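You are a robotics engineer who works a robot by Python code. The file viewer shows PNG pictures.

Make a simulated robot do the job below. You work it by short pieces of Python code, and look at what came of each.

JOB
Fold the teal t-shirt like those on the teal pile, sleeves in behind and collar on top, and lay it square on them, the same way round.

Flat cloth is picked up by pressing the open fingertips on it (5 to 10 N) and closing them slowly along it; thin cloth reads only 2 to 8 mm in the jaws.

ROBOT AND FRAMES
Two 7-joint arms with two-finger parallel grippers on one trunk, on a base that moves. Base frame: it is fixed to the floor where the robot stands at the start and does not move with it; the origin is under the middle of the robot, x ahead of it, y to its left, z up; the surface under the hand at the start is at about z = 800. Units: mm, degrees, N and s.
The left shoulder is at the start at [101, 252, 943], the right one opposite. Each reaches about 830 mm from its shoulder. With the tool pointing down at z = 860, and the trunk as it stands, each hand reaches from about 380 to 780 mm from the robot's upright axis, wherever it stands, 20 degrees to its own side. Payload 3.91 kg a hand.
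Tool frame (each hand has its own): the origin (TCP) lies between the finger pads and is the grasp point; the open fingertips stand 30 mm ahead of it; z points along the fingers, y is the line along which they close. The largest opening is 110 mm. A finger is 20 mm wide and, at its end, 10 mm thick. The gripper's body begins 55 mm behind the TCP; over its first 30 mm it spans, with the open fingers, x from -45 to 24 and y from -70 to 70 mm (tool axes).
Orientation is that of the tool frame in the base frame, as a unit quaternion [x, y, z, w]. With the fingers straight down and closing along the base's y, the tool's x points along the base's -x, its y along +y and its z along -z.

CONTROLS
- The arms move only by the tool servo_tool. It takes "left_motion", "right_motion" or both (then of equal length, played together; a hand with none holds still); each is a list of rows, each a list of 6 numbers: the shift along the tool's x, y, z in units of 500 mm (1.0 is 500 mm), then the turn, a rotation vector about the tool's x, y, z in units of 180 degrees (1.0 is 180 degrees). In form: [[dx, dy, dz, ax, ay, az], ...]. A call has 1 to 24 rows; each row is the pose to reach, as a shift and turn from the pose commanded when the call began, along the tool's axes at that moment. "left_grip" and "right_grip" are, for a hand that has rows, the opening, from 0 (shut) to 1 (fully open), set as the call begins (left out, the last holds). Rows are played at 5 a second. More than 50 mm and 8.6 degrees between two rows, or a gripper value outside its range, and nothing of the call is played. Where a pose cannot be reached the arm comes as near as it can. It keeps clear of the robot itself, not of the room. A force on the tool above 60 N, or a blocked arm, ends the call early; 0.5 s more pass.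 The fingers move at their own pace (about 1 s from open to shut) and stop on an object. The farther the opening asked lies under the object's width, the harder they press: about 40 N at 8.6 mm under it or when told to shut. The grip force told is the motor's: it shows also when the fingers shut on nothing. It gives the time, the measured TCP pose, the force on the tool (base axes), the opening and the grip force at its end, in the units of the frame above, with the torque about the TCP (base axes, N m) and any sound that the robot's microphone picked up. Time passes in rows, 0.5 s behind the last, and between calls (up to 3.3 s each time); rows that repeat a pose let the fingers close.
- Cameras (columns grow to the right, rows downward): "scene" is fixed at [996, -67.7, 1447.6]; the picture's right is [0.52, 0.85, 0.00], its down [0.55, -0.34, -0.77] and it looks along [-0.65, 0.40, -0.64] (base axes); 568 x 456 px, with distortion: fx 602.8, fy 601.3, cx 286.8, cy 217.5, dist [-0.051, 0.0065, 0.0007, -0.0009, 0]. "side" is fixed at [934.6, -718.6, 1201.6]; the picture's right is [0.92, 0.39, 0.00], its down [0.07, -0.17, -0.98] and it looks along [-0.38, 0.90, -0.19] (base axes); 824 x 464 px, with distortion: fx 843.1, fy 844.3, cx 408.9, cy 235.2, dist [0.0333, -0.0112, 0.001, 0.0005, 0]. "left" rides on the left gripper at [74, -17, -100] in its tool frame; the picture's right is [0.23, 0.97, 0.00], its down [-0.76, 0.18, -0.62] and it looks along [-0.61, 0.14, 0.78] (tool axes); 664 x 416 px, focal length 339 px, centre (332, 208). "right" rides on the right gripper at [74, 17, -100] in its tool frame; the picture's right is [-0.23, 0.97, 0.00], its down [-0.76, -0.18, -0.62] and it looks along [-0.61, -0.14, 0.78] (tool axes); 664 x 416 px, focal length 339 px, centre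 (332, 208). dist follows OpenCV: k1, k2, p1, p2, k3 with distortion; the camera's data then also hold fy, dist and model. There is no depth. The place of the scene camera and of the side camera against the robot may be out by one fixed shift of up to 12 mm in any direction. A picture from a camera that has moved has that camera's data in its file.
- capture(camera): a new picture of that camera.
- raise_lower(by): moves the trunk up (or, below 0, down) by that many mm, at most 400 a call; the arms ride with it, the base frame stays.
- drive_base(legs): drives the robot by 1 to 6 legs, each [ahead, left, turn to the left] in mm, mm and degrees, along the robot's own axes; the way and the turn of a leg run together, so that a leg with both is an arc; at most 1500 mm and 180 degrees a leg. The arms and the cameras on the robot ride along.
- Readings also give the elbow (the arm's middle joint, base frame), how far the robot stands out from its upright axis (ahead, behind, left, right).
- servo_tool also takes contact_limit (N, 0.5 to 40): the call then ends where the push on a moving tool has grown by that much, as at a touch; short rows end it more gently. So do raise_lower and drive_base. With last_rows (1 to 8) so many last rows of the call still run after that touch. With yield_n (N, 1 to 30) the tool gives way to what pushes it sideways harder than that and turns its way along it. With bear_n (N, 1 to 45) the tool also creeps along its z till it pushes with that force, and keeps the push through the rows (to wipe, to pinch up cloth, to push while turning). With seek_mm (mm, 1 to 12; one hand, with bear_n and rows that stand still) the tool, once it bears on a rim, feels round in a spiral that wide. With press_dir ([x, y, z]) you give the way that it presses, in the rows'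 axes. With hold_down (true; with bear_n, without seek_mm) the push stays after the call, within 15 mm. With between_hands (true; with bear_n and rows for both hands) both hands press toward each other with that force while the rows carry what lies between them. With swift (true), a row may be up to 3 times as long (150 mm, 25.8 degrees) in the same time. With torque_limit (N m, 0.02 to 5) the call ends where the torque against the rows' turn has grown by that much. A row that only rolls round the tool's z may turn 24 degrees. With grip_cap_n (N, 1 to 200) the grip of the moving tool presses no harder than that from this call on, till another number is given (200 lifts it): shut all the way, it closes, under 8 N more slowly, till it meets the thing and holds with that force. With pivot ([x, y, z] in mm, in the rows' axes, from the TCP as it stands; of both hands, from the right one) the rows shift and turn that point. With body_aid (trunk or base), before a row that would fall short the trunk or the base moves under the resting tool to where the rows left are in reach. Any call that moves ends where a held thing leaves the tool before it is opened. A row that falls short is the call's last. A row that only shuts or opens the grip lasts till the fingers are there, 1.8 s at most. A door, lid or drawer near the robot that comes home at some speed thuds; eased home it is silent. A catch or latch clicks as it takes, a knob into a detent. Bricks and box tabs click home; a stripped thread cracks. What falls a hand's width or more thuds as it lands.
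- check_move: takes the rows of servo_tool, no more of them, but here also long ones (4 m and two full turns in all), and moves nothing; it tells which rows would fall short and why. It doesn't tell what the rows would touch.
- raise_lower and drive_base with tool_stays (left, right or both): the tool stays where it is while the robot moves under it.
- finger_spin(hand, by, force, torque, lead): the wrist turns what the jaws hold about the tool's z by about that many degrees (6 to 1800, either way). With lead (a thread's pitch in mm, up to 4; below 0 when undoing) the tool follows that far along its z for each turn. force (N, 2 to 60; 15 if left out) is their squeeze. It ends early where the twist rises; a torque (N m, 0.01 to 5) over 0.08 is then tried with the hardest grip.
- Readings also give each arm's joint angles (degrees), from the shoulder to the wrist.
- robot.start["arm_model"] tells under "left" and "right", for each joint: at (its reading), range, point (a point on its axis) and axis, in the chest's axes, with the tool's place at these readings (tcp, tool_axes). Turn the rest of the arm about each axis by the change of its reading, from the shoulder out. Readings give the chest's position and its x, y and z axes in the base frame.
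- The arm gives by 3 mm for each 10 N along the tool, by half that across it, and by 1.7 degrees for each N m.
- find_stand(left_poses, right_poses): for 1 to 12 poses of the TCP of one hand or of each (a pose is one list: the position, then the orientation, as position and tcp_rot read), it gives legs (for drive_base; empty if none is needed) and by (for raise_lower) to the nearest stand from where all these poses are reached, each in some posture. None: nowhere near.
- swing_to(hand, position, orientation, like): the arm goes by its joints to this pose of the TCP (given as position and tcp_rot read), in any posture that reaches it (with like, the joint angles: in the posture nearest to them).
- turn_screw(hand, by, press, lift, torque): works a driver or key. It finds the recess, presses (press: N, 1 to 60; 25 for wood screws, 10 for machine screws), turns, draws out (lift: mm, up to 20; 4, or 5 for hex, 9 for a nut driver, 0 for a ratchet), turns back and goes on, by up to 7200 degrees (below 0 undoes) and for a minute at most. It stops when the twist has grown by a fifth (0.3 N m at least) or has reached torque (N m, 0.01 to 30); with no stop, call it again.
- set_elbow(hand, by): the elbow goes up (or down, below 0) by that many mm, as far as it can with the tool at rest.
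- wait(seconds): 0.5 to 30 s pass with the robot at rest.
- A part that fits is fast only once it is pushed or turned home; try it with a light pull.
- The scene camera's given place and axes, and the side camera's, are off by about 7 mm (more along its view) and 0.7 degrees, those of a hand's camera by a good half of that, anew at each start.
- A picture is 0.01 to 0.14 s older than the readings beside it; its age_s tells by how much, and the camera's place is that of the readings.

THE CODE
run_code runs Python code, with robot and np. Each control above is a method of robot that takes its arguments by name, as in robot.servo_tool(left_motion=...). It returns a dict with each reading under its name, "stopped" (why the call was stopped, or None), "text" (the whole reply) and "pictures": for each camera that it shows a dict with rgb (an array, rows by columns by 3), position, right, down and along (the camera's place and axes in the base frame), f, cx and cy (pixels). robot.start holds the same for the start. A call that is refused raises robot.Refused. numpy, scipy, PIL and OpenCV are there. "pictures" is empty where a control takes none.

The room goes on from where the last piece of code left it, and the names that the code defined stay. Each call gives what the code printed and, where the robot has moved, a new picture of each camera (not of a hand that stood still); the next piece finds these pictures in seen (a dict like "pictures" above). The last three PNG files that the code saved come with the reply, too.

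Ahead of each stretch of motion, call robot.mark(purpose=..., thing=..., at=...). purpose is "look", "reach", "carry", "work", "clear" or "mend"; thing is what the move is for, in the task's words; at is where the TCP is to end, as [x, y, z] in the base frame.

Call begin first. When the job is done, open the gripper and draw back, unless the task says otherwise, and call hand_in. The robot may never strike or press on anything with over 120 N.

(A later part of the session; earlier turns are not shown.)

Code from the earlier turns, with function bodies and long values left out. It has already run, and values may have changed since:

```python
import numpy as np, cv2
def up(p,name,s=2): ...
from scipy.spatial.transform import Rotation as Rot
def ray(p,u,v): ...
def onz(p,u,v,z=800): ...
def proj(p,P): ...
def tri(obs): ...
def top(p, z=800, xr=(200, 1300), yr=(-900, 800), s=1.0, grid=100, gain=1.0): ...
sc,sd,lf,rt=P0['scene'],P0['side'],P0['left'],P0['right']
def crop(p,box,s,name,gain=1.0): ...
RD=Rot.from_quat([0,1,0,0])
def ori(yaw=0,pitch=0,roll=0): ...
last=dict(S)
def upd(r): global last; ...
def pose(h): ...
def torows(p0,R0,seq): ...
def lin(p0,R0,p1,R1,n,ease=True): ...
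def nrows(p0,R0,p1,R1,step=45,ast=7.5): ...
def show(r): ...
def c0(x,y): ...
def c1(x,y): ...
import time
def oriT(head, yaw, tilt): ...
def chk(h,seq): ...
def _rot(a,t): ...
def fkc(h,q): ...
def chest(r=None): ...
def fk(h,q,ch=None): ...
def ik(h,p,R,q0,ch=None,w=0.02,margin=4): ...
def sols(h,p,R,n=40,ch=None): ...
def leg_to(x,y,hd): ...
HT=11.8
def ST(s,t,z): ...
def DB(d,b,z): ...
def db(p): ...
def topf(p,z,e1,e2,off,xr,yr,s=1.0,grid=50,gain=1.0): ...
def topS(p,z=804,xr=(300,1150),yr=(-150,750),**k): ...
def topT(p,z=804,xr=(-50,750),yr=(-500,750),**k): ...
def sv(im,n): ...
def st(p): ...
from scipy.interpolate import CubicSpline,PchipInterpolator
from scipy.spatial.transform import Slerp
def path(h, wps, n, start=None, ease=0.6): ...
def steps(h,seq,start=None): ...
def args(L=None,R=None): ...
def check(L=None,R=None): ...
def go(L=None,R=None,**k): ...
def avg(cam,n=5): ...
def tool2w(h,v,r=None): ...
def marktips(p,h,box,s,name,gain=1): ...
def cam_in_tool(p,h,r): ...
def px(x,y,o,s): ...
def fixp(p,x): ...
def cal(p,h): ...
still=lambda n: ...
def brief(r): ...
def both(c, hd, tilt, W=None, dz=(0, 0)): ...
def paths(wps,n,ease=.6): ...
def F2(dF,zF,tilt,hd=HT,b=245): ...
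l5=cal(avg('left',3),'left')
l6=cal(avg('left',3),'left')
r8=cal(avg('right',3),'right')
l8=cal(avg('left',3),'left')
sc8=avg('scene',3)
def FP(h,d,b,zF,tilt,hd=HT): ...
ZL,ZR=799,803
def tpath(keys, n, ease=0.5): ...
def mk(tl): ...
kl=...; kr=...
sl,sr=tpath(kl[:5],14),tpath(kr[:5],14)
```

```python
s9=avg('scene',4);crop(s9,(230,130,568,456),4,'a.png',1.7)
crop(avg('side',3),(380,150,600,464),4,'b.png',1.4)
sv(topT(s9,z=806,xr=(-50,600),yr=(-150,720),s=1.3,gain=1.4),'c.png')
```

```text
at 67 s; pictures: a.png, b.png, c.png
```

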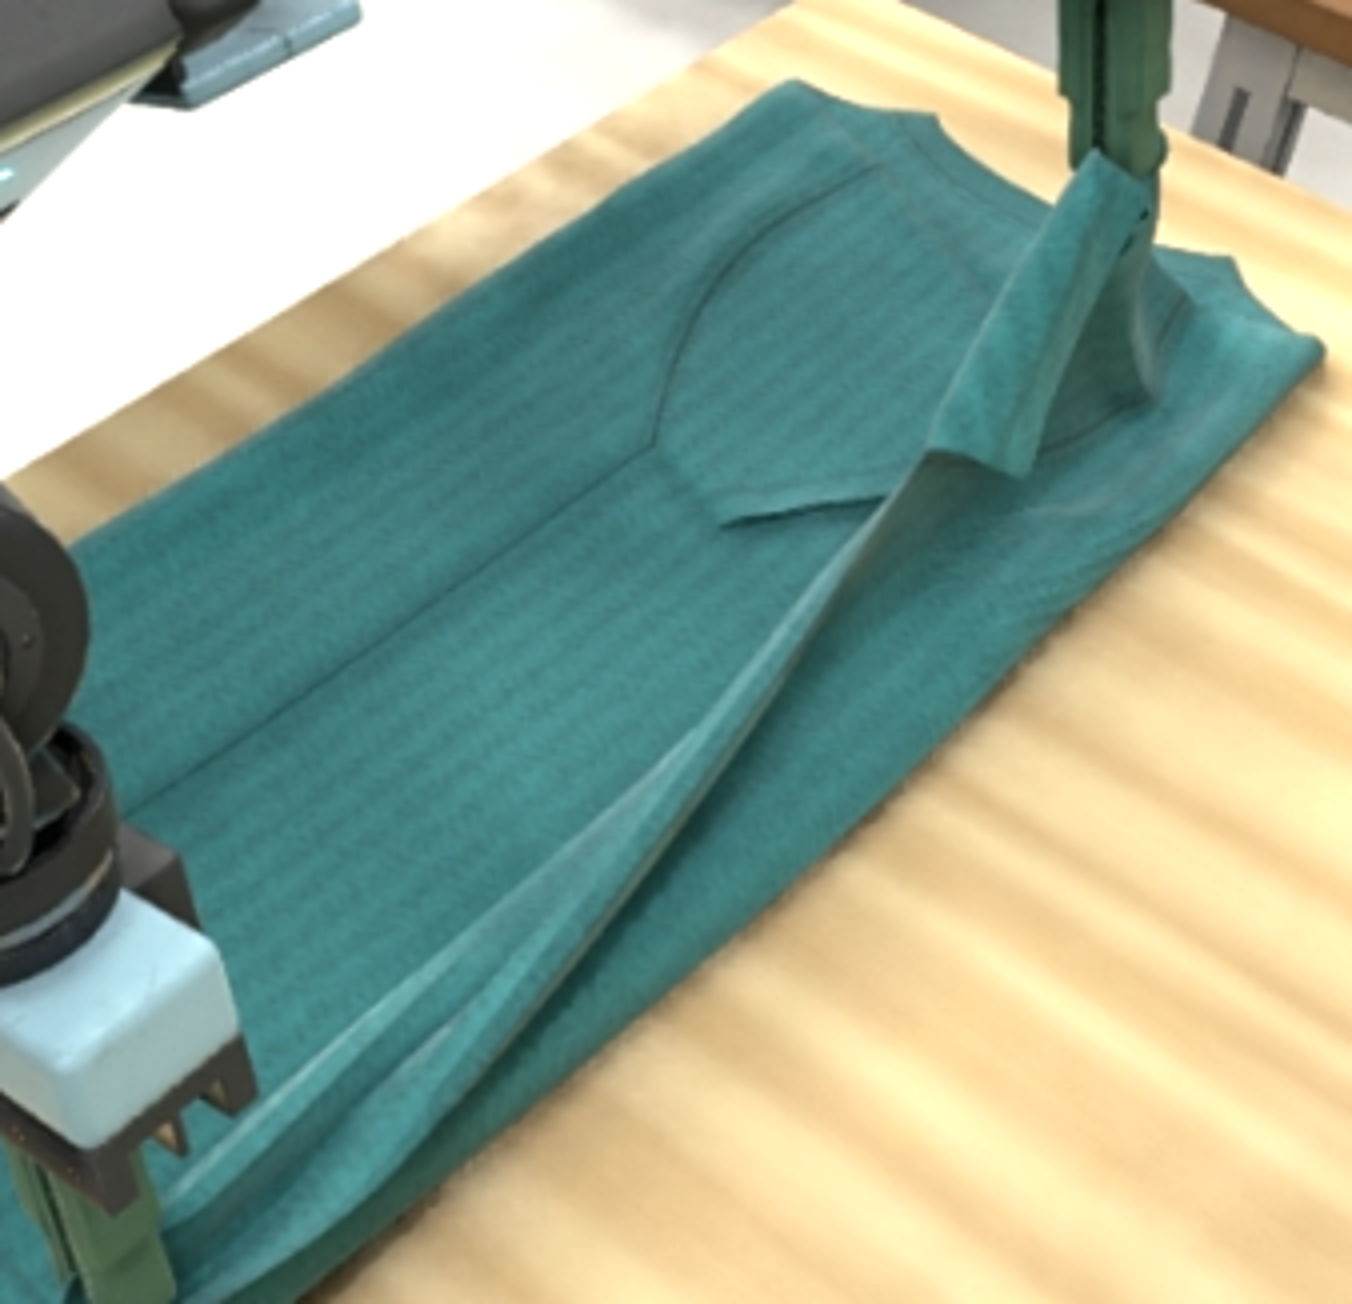

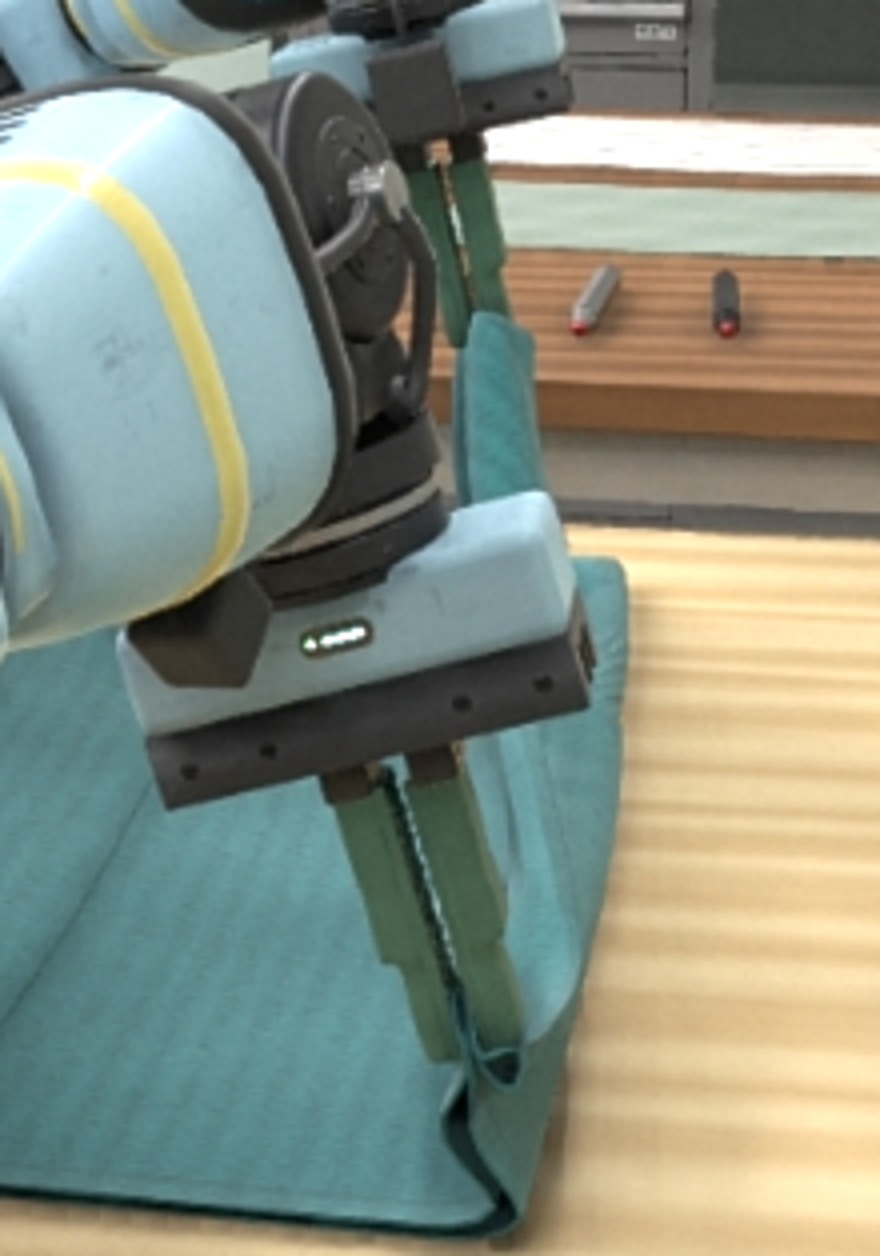

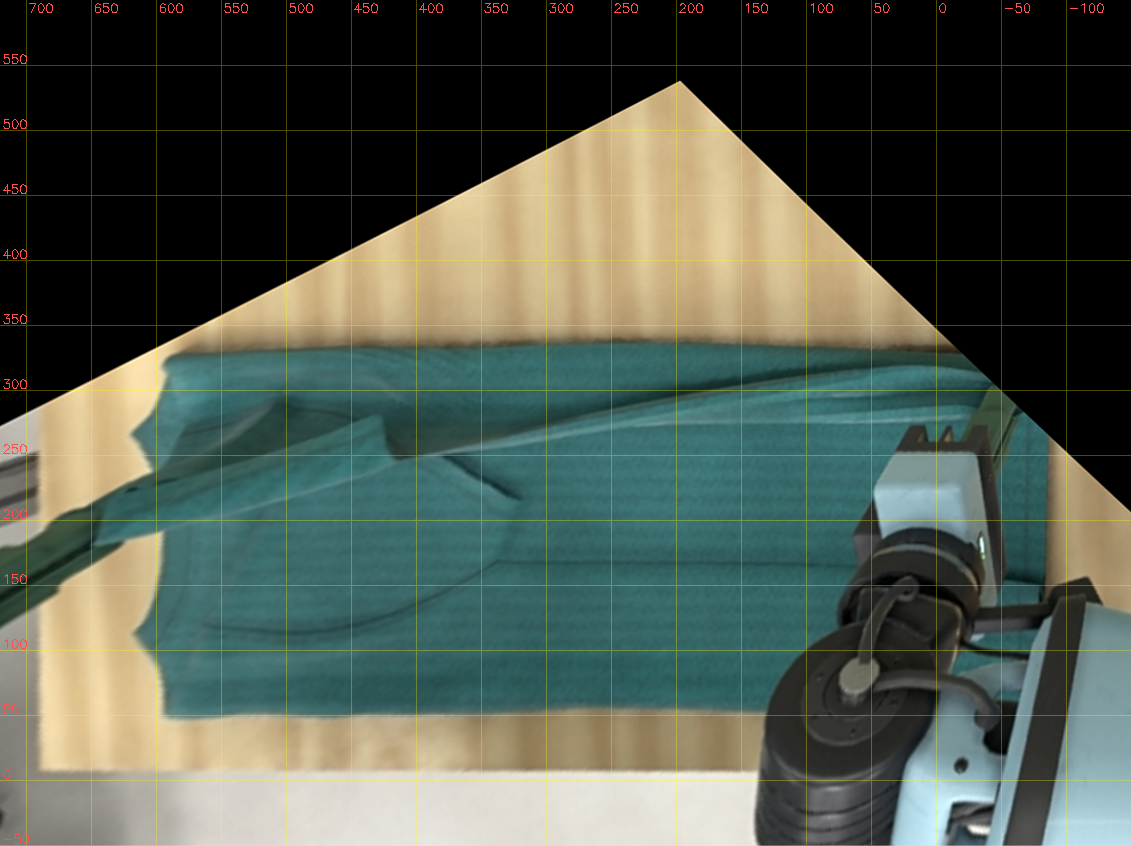

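```python
for tr_ in(44,38,32):
    kl2=[(0,*pose('left')),(1,*FP('left',210,443,ZL+80,15)),(2,*FP('left',160,442,ZL+24,17))]
    kr2=[(0,*pose('right')),(1,*FP('right',297,-71,ZR+39,32)),(2,*FP('right',285,-71,ZR+25,tr_))]
    sl,sr=tpath(kl2,10),tpath(kr2,10)
    txt=robot.check_move(**args(sl,sr))['text'];print(tr_,steps('left',sl),txt[:200])
    if txt.startswith('every'): break
else: raise SystemExit
r=go(sl,sr)
s9=avg('scene',4);crop(s9,(130,130,568,456),3,'a.png',1.7)
crop(avg('side',3),(240,230,600,464),4,'b.png',1.4)
sv(topT(s9,z=806,xr=(-50,500),yr=(-150,720),s=1.3,gain=1.4),'c.png')
```

```text
44 (np.float64(19.6), np.float64(0.5)) every row is in reach
stopped None t 69.1
left [445.6, 545.3, 851.4] [0.622, 0.769, 0.115, 0.095] F [0.1, -0.3, -0.1] w 3.4 gf 39.3 q [140.4, 90.5, -78.6, 143.7, 94.8, -93.2, -36.7] el [155.0, 717.0, 951.9]
right [659.3, 65.4, 850.1] [0.72, -0.585, 0.237, -0.288] F [-1.4, 0.1, -0.8] w 3.4 gf 33.4 q [140.4, 44.8, -90.9, 141.2, 57.2, -93.3, 5.9] el [599.0, -262.1, 991.9]
[158.6, 114.2, 11.9] [239.2, 136.7, 953.8] [-201.0, 313.0]
at 69 s; pictures: scene, right, left, side, a.png, b.png, c.png
```

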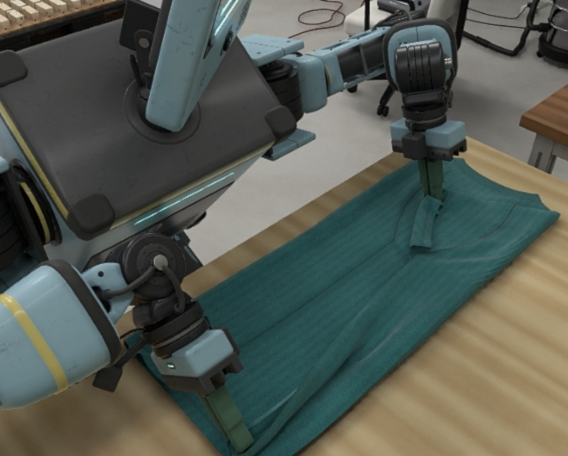

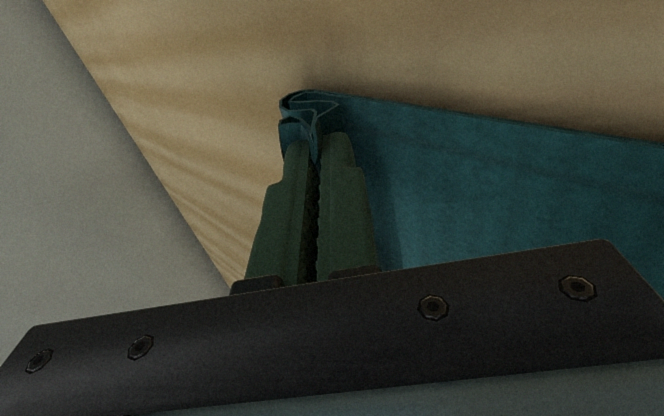

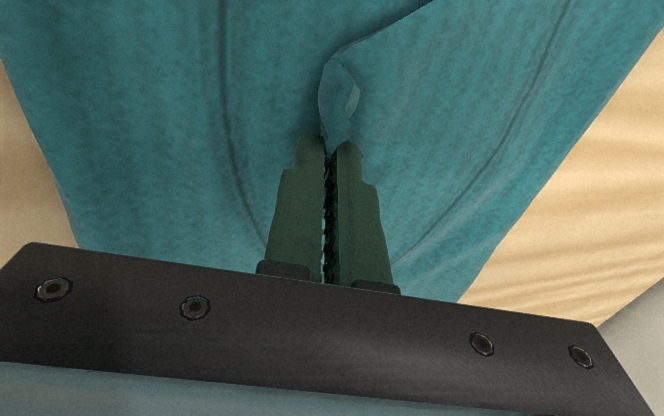

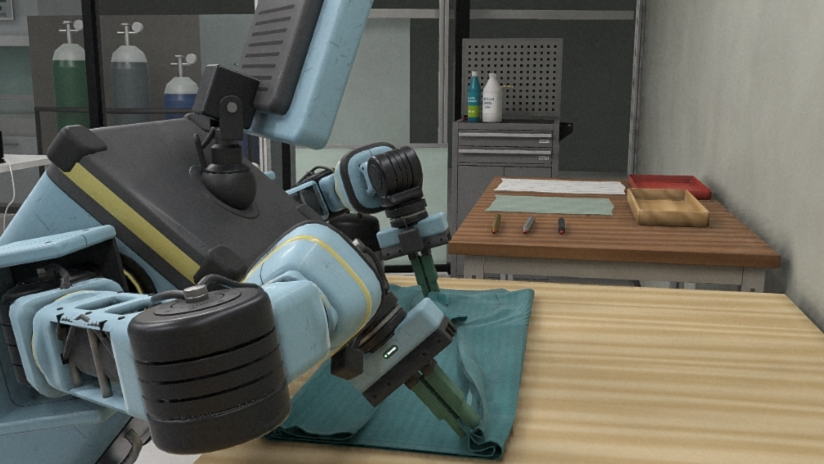

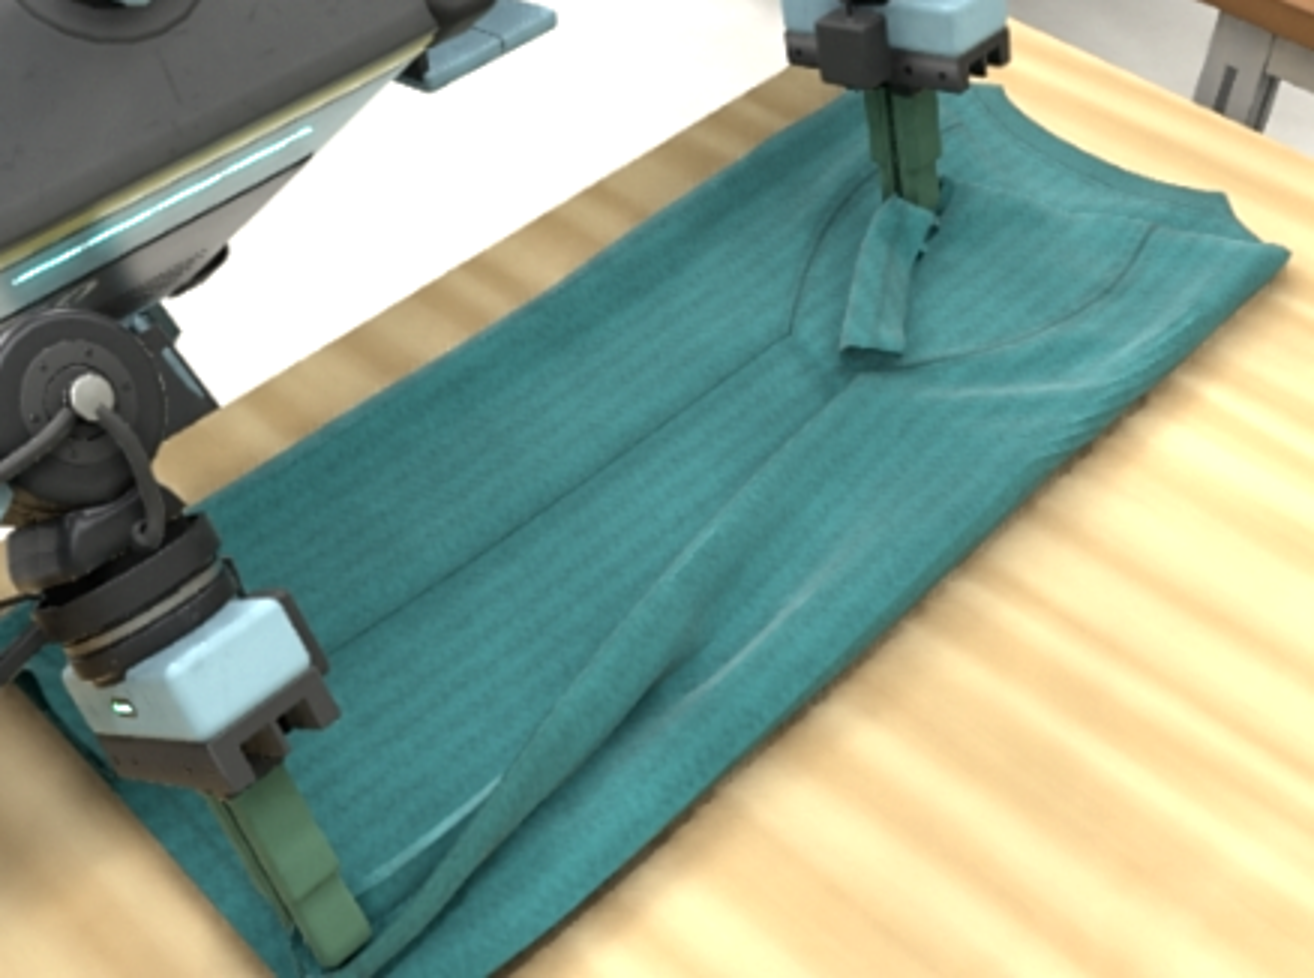

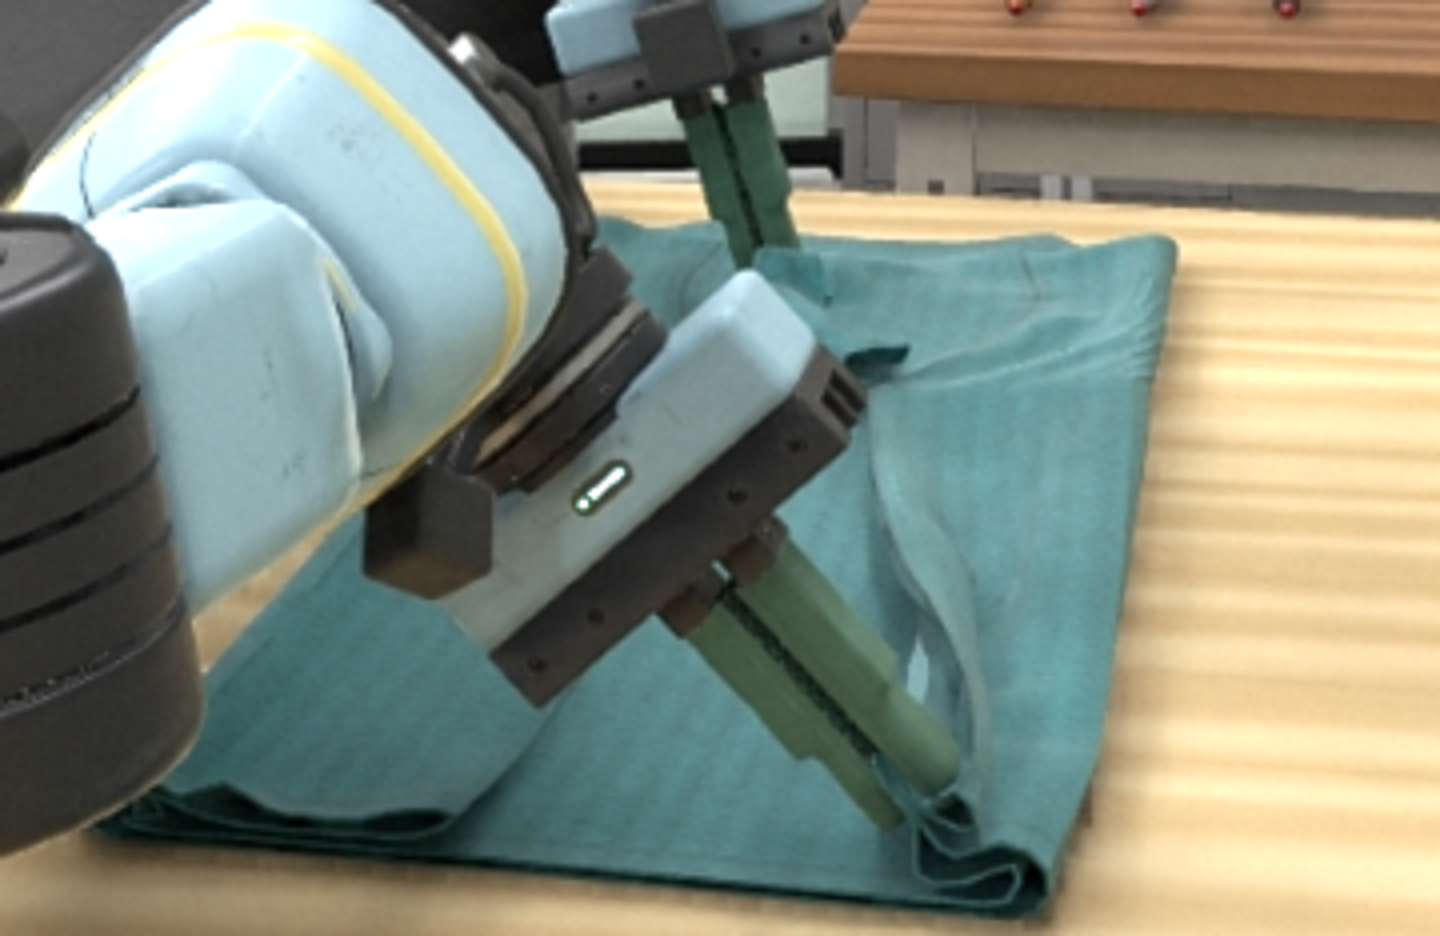

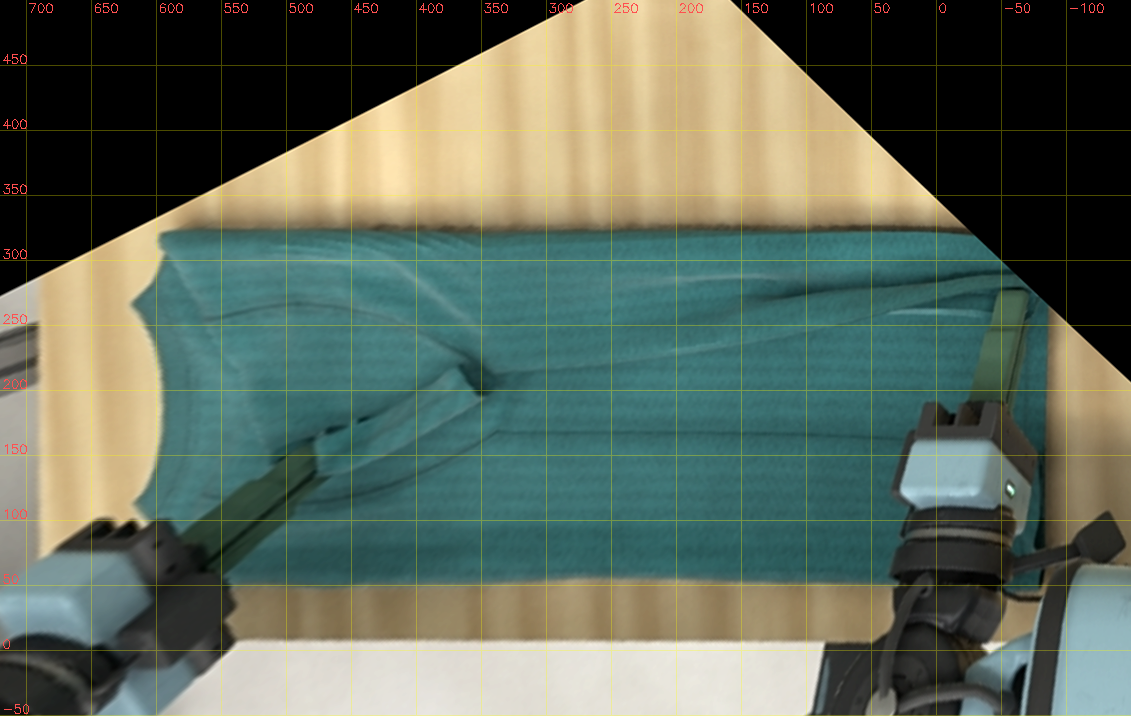

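```python
robot.mark(purpose="clear",thing="teal t-shirt, second side fold",at=list(DB(235,-71,940)))
kl3=[(0,*pose('left')),(1,*FP('left',135,436,ZL+19,9)),(2,*FP('left',108,428,ZL+24,1)),(3,*FP('left',112,428,ZL+70,0)),(3.8,*FP('left',130,428,ZL+115,0))]
kr3=[(0,*pose('right')),(1,*FP('right',258,-71,ZR+20,32)),(2,*FP('right',228,-71,ZR+22,20)),(3,*FP('right',215,-71,ZR+68,8)),(3.8,*FP('right',220,-71,ZR+112,0))]
sl=[pose('left')]*2+tpath(kl3,12);sr=[pose('right')]*2+tpath(kr3,12)
check(sl,sr)
```

```text
[(np.float64(19.9), np.float64(3.1)), (np.float64(20.9), np.float64(4.7))] every row is in reach
at 69 s; pictures: scene, side
```

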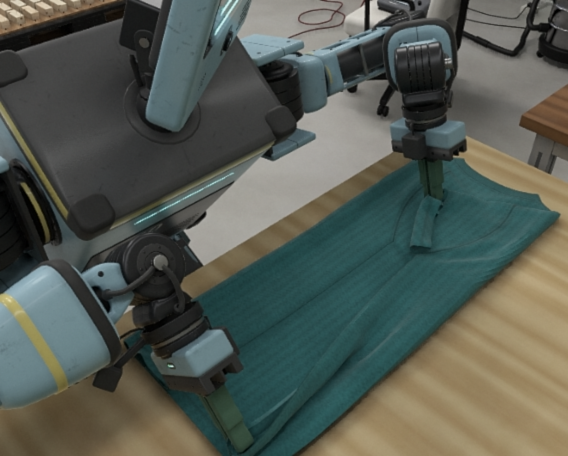

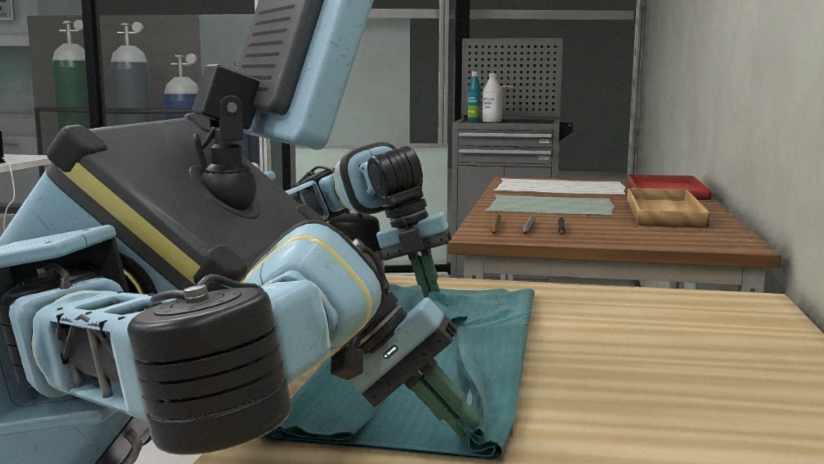

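```python
kl3[2]=(2,*FP('left',111,428,ZL+27,1))
sl=[pose('left')]*2+tpath(kl3,12)
r=go(sl,sr,left_grip=.22,right_grip=.22)
s9=avg('scene',4);crop(s9,(100,130,568,456),3,'a.png',1.7)
crop(avg('side',3),(240,230,600,464),4,'b.png',1.4)
sv(topT(s9,z=808,xr=(-50,500),yr=(-150,720),s=1.3,gain=1.4),'c.png')
```

```text
stopped None t 77.4
left [425.6, 525.1, 943.7] [0.631, 0.776, 0.001, -0.001] F [-0.1, 0.2, 0.0] w 24.3 gf 0.1 q [152.0, 76.0, -73.8, 129.9, 121.1, -114.7, -28.9] el [228.9, 715.1, 992.0]
right [616.1, 55.1, 944.6] [0.778, -0.629, -0.001, -0.003] F [-0.2, 0.3, 0.2] w 24.3 gf 0.0 q [148.0, 39.7, -76.9, 114.4, 114.5, -105.7, -10.1] el [599.1, -238.0, 1038.1]
[158.6, 114.2, 11.9] [239.0, 136.7, 954.3] [-201.0, 313.0]
at 77 s; pictures: scene, right, left, side, a.png, b.png, c.png
```

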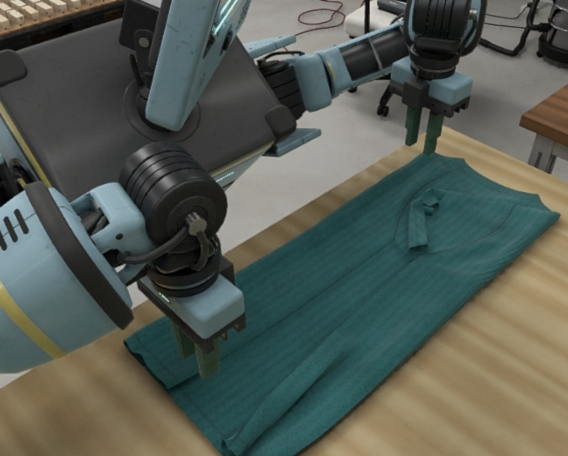

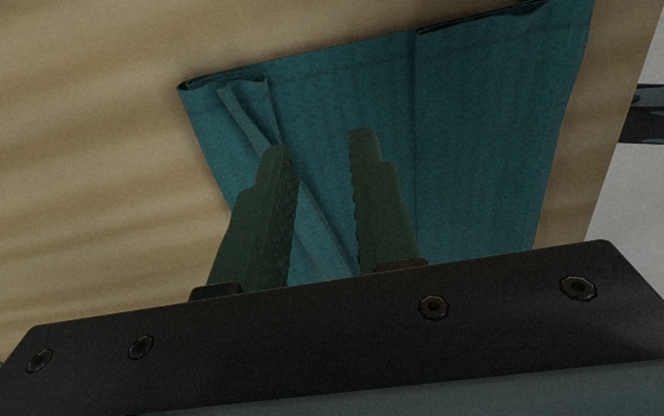

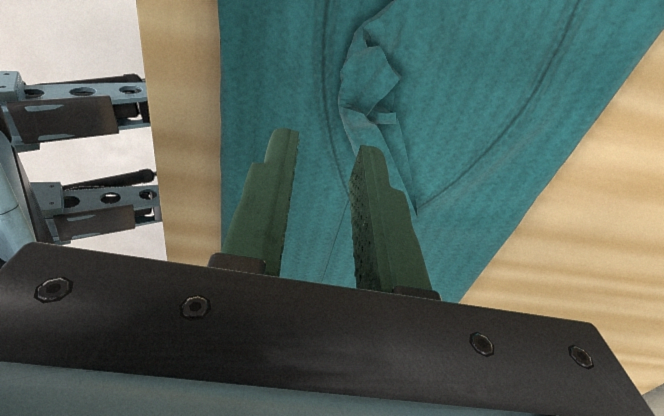

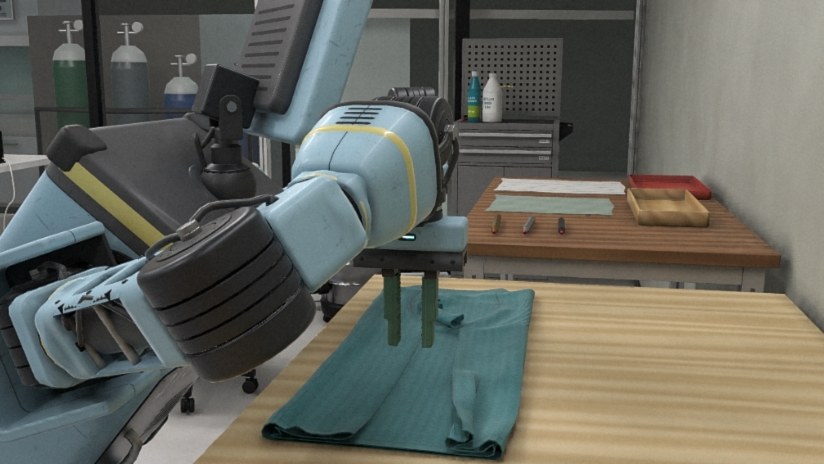

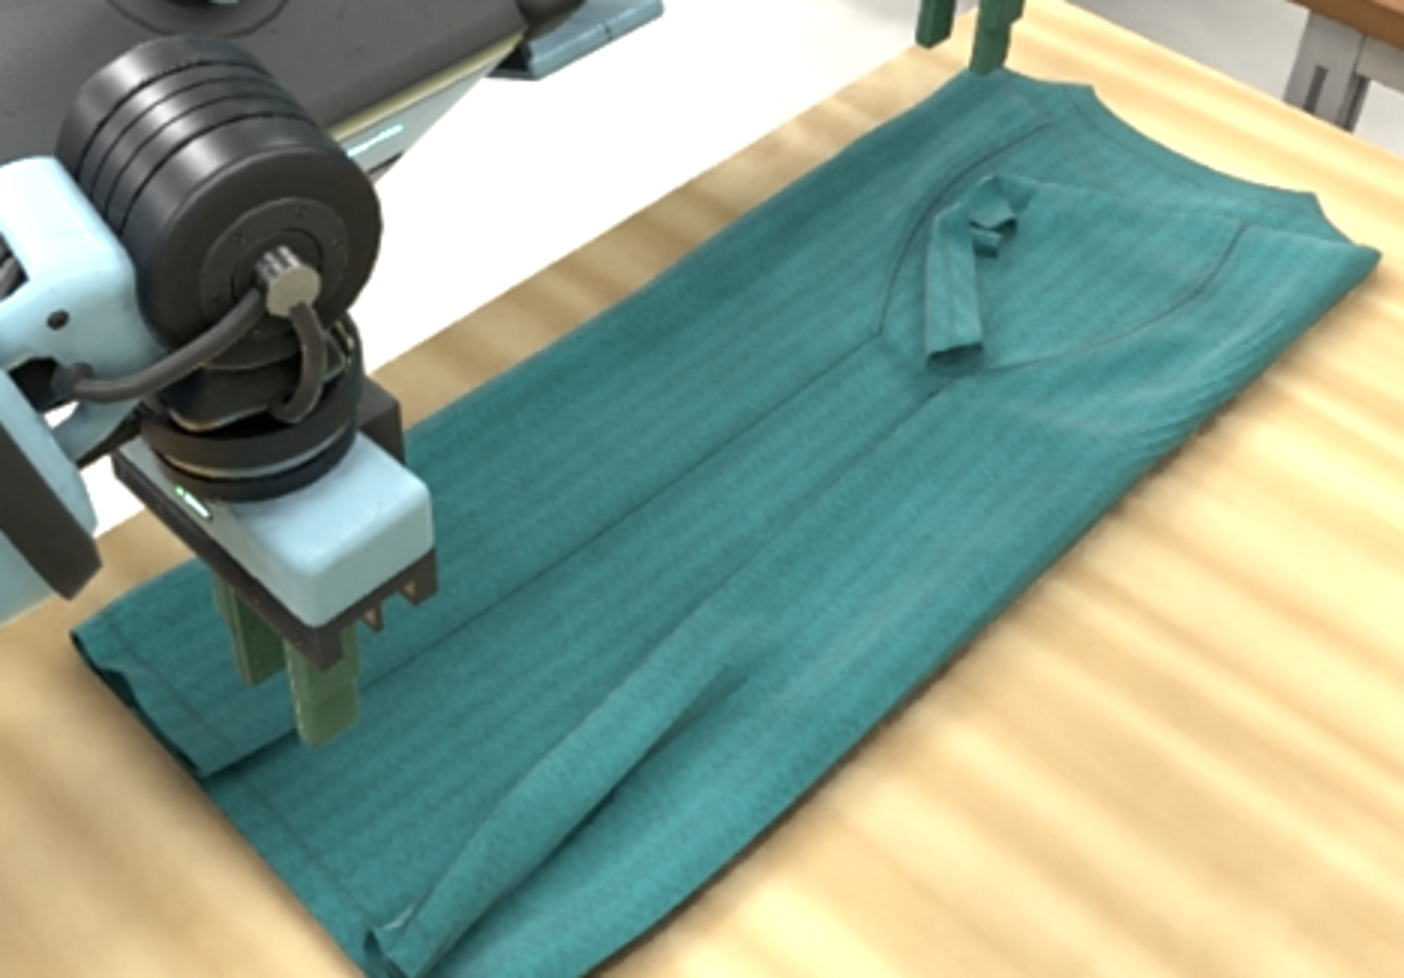

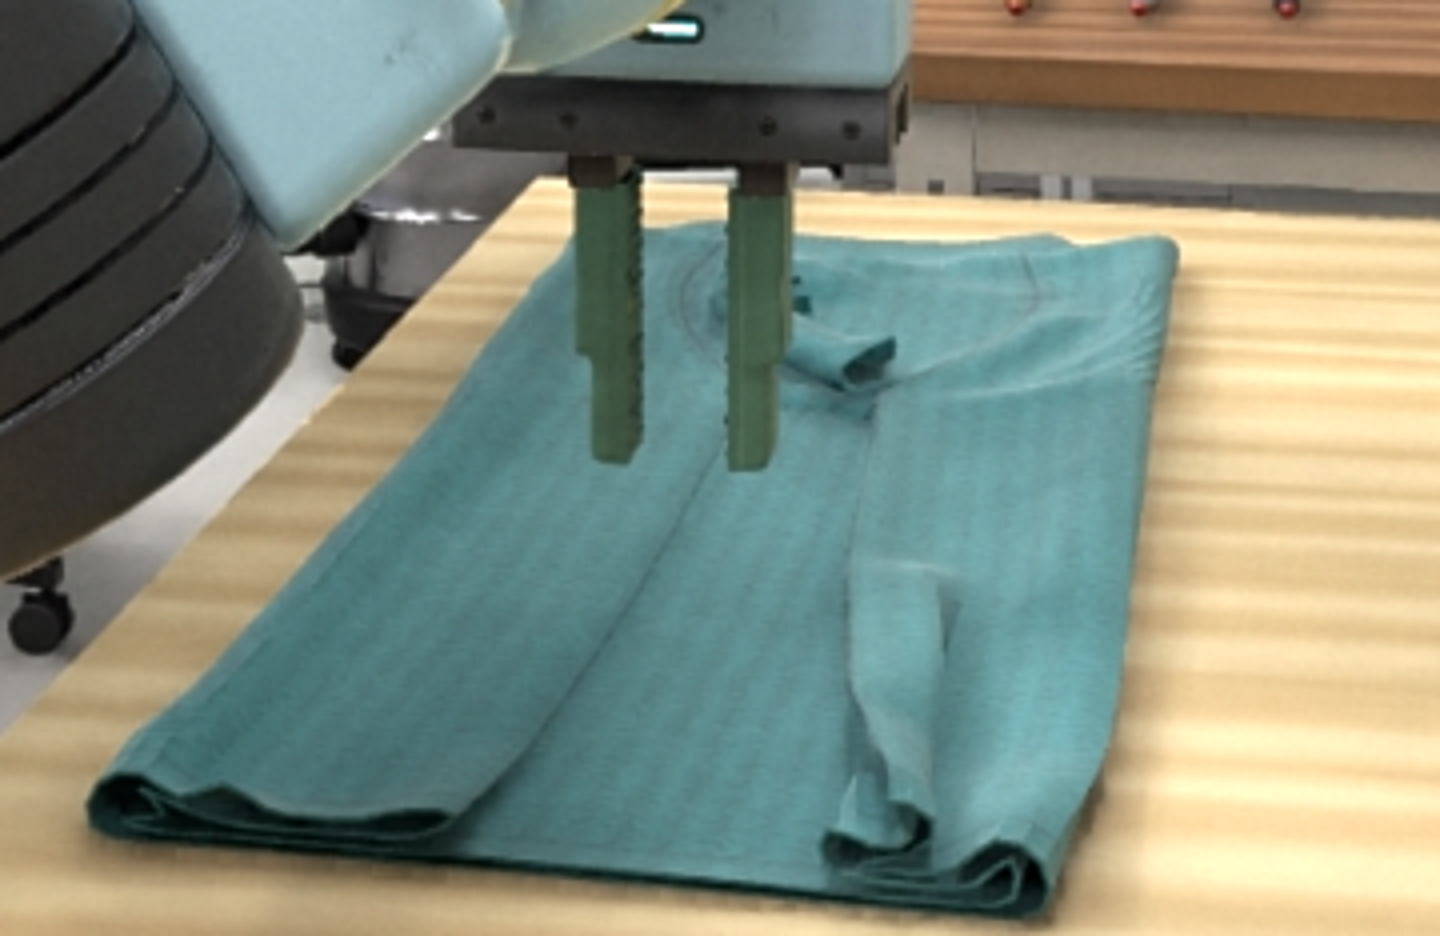

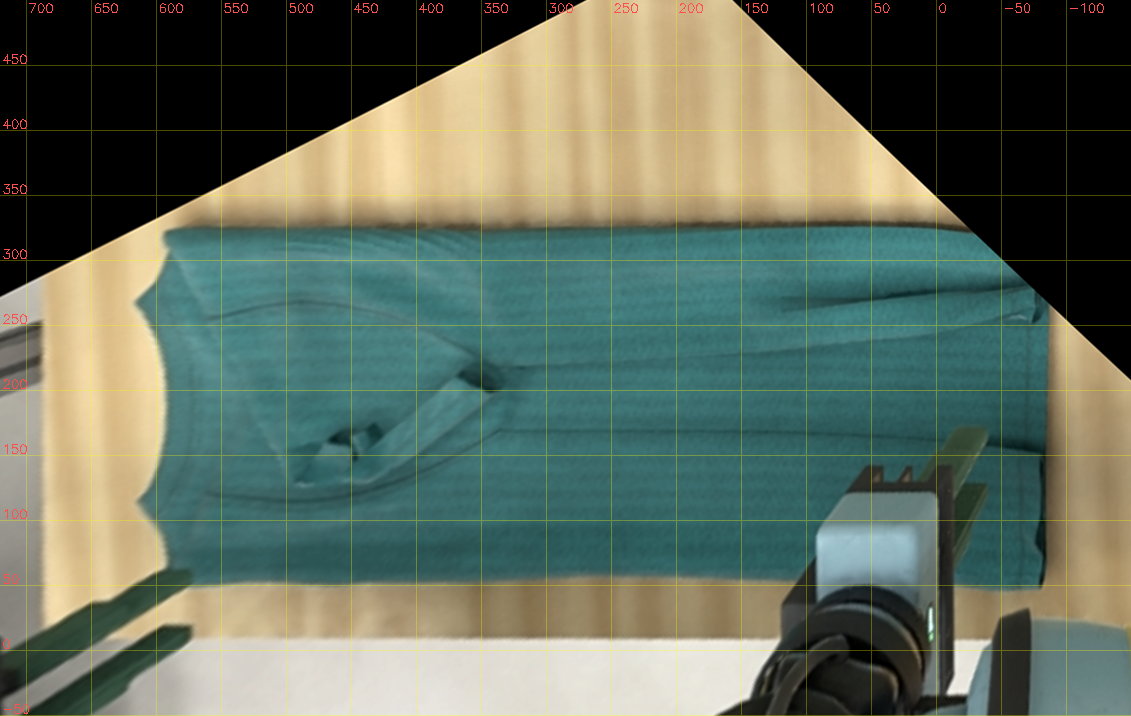

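```python
r10=cal(avg('right',3),'right');l10=cal(avg('left',3),'left')
sv(np.hstack([topT(l10,z=810,xr=(0,380),yr=(250,600),s=2),topT(r10,z=810,xr=(0,380),yr=(-150,150),s=2,gain=1.8)]),'a.png')
def viewfrom(stand):
    # map a world pose planned for 'stand' (d,b,table heading) to the same pose relative to the present stand
    g=DB(stand[0],stand[1],0);x0,y0,h0=last['robot x, y, heading'];Q=Rot.from_euler('z',h0-(HT+stand[2]),degrees=True)
    return lambda w:(Q.apply(np.asarray(w[0])-g)+[x0,y0,0],Q*w[1])
def HP(h,d,b,zF,tilt=0,lean=0):
    # closing along b; tilt>0: fingers point toward +b; lean>0: fingers point away from the robot
    R=Rot.from_euler('z',HT,degrees=True)*Rot.from_euler('x',tilt,degrees=True)*Rot.from_euler('y',-lean,degrees=True)*Rot.from_euler('z',0 if h=='left' else 180,degrees=True)*RD
    return (DB(d,b,zF)-R.apply([0,0,30]),R)
def chk2(L,R):
    try: return robot.check_move(**args(L,R))['text'].split('\nat ')[0]
    except Exception as e: return 'ERR '+str(e)
for stand in((-300,100,0),(-300,150,0),(-290,60,10),(-290,110,10),(-290,0,20)):
    V=viewfrom(stand);L=[];R=[]
    for (b,zF,t) in((-54,900,0),(-54,803,0),(96,953,0),(170,890,-12),(250,828,-25)):
        L.append(V(HP('left',68,b,zF,t)));R.append(V(HP('right',305,b,zF,t)))
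    print(stand,chk2(L,R)[:420])
```

```text
(-300, 100, 0) left hand would fall short: row 1, 2, 3 (row 1: the arm would meet the robot's body; short by 111.0 mm and 20.0 degrees; another posture of the arm reaches the last pose; with body_aid the robot looks for a place from which the rows are in reach)
right hand would fall short: row 4, 5 (row 4: the arm would meet the robot's body; short by 51.0 mm and 6.0 degrees; no clear posture reaches the last pose from here; it doe
(-300, 150, 0) left hand would fall short: row 1, 2, 3 (row 1: the arm would meet the robot's body; short by 165.0 mm and 27.0 degrees; another posture of the arm reaches the last pose; with body_aid the robot looks for a place from which the rows are in reach)
right hand would fall short: row 5 (row 5: the arm would meet the robot's body; short by 108.0 mm and 14.0 degrees; no clear posture reaches the last pose from here; it does
(-290, 60, 10) left hand would fall short: row 1, 2, 3 (row 1: the arm would meet the robot's body; short by 169.0 mm and 26.0 degrees; another posture of the arm reaches the last pose; with body_aid the robot looks for a place from which the rows are in reach)
right hand would fall short: row 5 (row 5: the arm would meet the robot's body; short by 100.0 mm and 12.0 degrees; no clear posture reaches the last pose from here; it does
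(-290, 110, 10) left hand would fall short: row 1, 2, 3, 4 (row 1: the arm would meet the robot's body; short by 225.0 mm and 32.0 degrees; another posture of the arm reaches the last pose; with body_aid the robot looks for a place from which the rows are in reach)
right hand would fall short: row 5 (row 5: the arm would meet the robot's body; short by 52.0 mm and 7.0 degrees; no clear posture reaches the last pose from here; it doe
(-290, 0, 20) left hand would fall short: row 1, 2, 3 (row 1: the arm would meet the robot's body; short by 181.0 mm and 24.0 degrees; another posture of the arm reaches the last pose; with body_aid the robot looks for a place from which the rows are in reach)
right hand would fall short: row 5 (row 5: the arm would meet the robot's body; short by 79.0 mm and 10.0 degrees; no clear posture reaches the last pose from here; it does
at 77 s; pictures: scene, side, a.png
```

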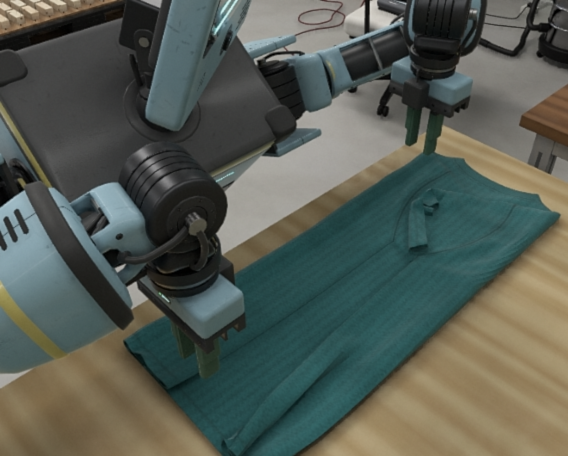

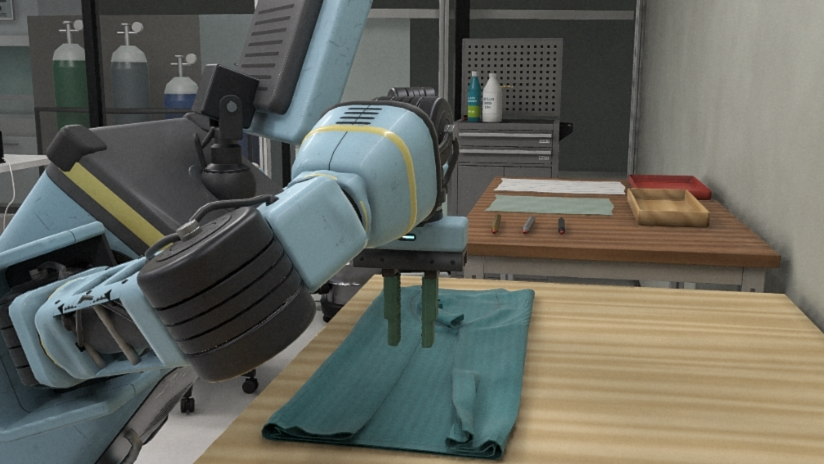

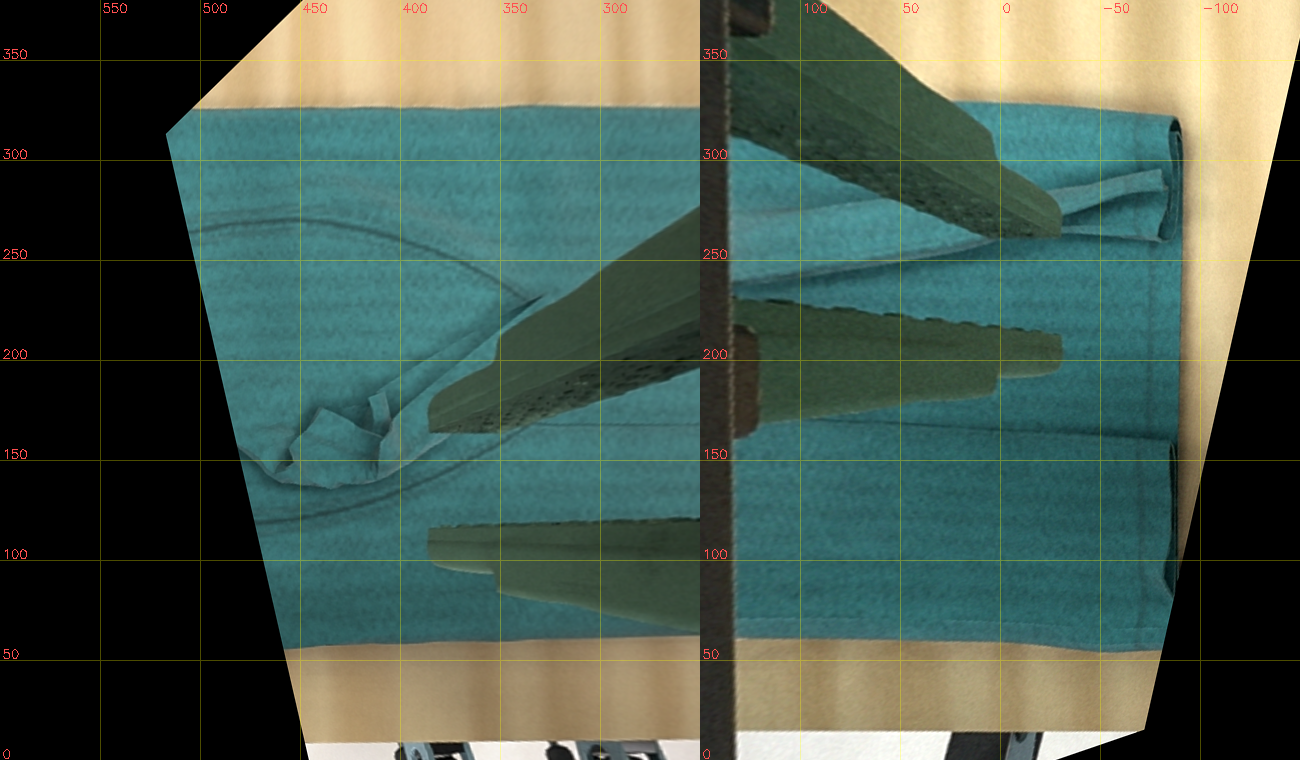

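```python
def ok(L,R):
    t=chk2(L,R)
    if t.startswith('every'): return '  ok'
    return ' '+('L' if 'left hand' in t else '-')+('R' if 'right hand' in t else '-')+('b' if 'body' in t.split('body_aid')[0] else ' ')
t0=time.time()
offs=list(range(-150,401,50))
print('           ',''.join('%4d'%o for o in offs))
for hd in(0,15,30,45):
  for d0 in(-260,-310,-360):
    row=''
    for o in offs:
        V=viewfrom((d0,0,hd))
        L=[V(HP('left',68,o,920)),V(HP('left',68,o,803))];R=[V(HP('right',305,o,920)),V(HP('right',305,o,803))]
        row+=ok(L,R)
    print('%3d %5d  '%(hd,d0),row)
print(time.time()-t0)
```

```text
-150-100 -50   0  50 100 150 200 250 300 350 400
  0  -260    L-b L-b L-b L-b L-b LRb LRb LRb LR  LR  -Rb LR 
  0  -310    L-b L-b  ok  ok -Rb -Rb -Rb -Rb -Rb -Rb -Rb -Rb
  0  -360    L-b  ok  ok -Rb -Rb -Rb -Rb -Rb -Rb -Rb -Rb -Rb
 15  -260    L-b L-b L-b L-b L-b L-b  ok  ok -Rb -Rb -Rb -Rb
 15  -310    L-b L-b L-b L-b  ok  ok  ok -Rb -Rb -Rb -Rb -Rb
 15  -360    L-b L-b L-b  ok  ok  ok -Rb -Rb -Rb -Rb -Rb -Rb
 30  -260    L-b L-b L-b L-b L-b L-b L-b  ok  ok  ok -Rb -Rb
 30  -310    L-b L-b L-b L-b L-b L-b  ok  ok  ok -R  -R  -R 
 30  -360    L-b L-b L-b L-b L-b  ok  ok  ok -R  -R  -Rb -R 
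 45  -260    LRb LRb LRb L-b L-b L-b L-b L-b  ok  ok  ok  ok
 45  -310    LRb LRb LRb L-b L-b L-b L-b  ok  ok  ok  ok -R 
 45  -360    LRb LRb LRb L-b L-b L-b L-b L-b  ok  ok -R  -R 
86.2671537399292
at 77 s; pictures: scene, side
```

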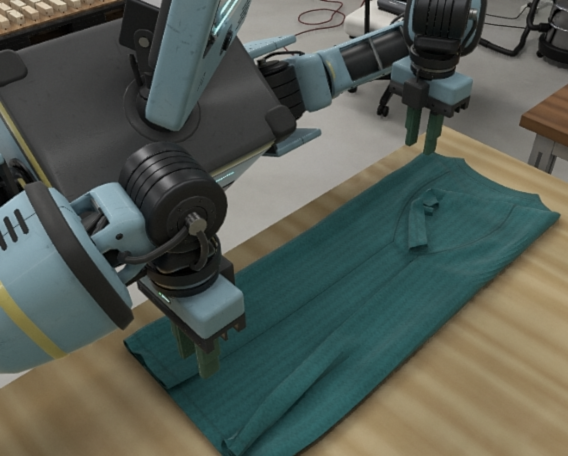

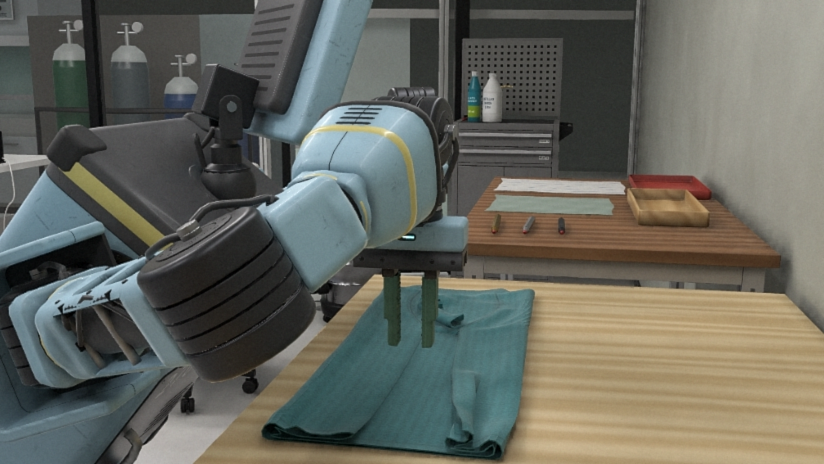

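```python
ims=[topT(p,z=0,xr=(-1200,500),yr=(-1300,900),s=.3,grid=200,gain=g) for p,g in((rt,1.6),(l5,1),(l10,1),(l6,1))]
sv(np.vstack([np.hstack(ims[:2]),np.hstack(ims[2:])]),'a.png')
offs=list(range(140,441,30))
print('           ',''.join('%4d'%o for o in offs))
for hd,d0 in((38,-270),(38,-300),(45,-280),(45,-300)):
    row=''
    for o in offs:
        V=viewfrom((d0,0,hd))
        L=[V(HP('left',68,o,990)),V(HP('left',68,o,803))];R=[V(HP('right',305,o,990)),V(HP('right',305,o,803))]
        row+=ok(L,R)
    print('%3d %5d  '%(hd,d0),row)
```

```text
140 170 200 230 260 290 320 350 380 410 440
 38  -270    L-b L-b L-b  ok  ok  ok  ok -R  -R  -Rb -R 
 38  -300    L-b L-b L-b  ok  ok  ok -R  -R  -R  -R  -R 
 45  -280    L-b L-b L-b L-b  ok  ok  ok  ok -R  -R  -R 
 45  -300    L-b L-b L-b  ok  ok  ok  ok  ok -R  -R  -R
at 77 s; pictures: scene, side, a.png
```

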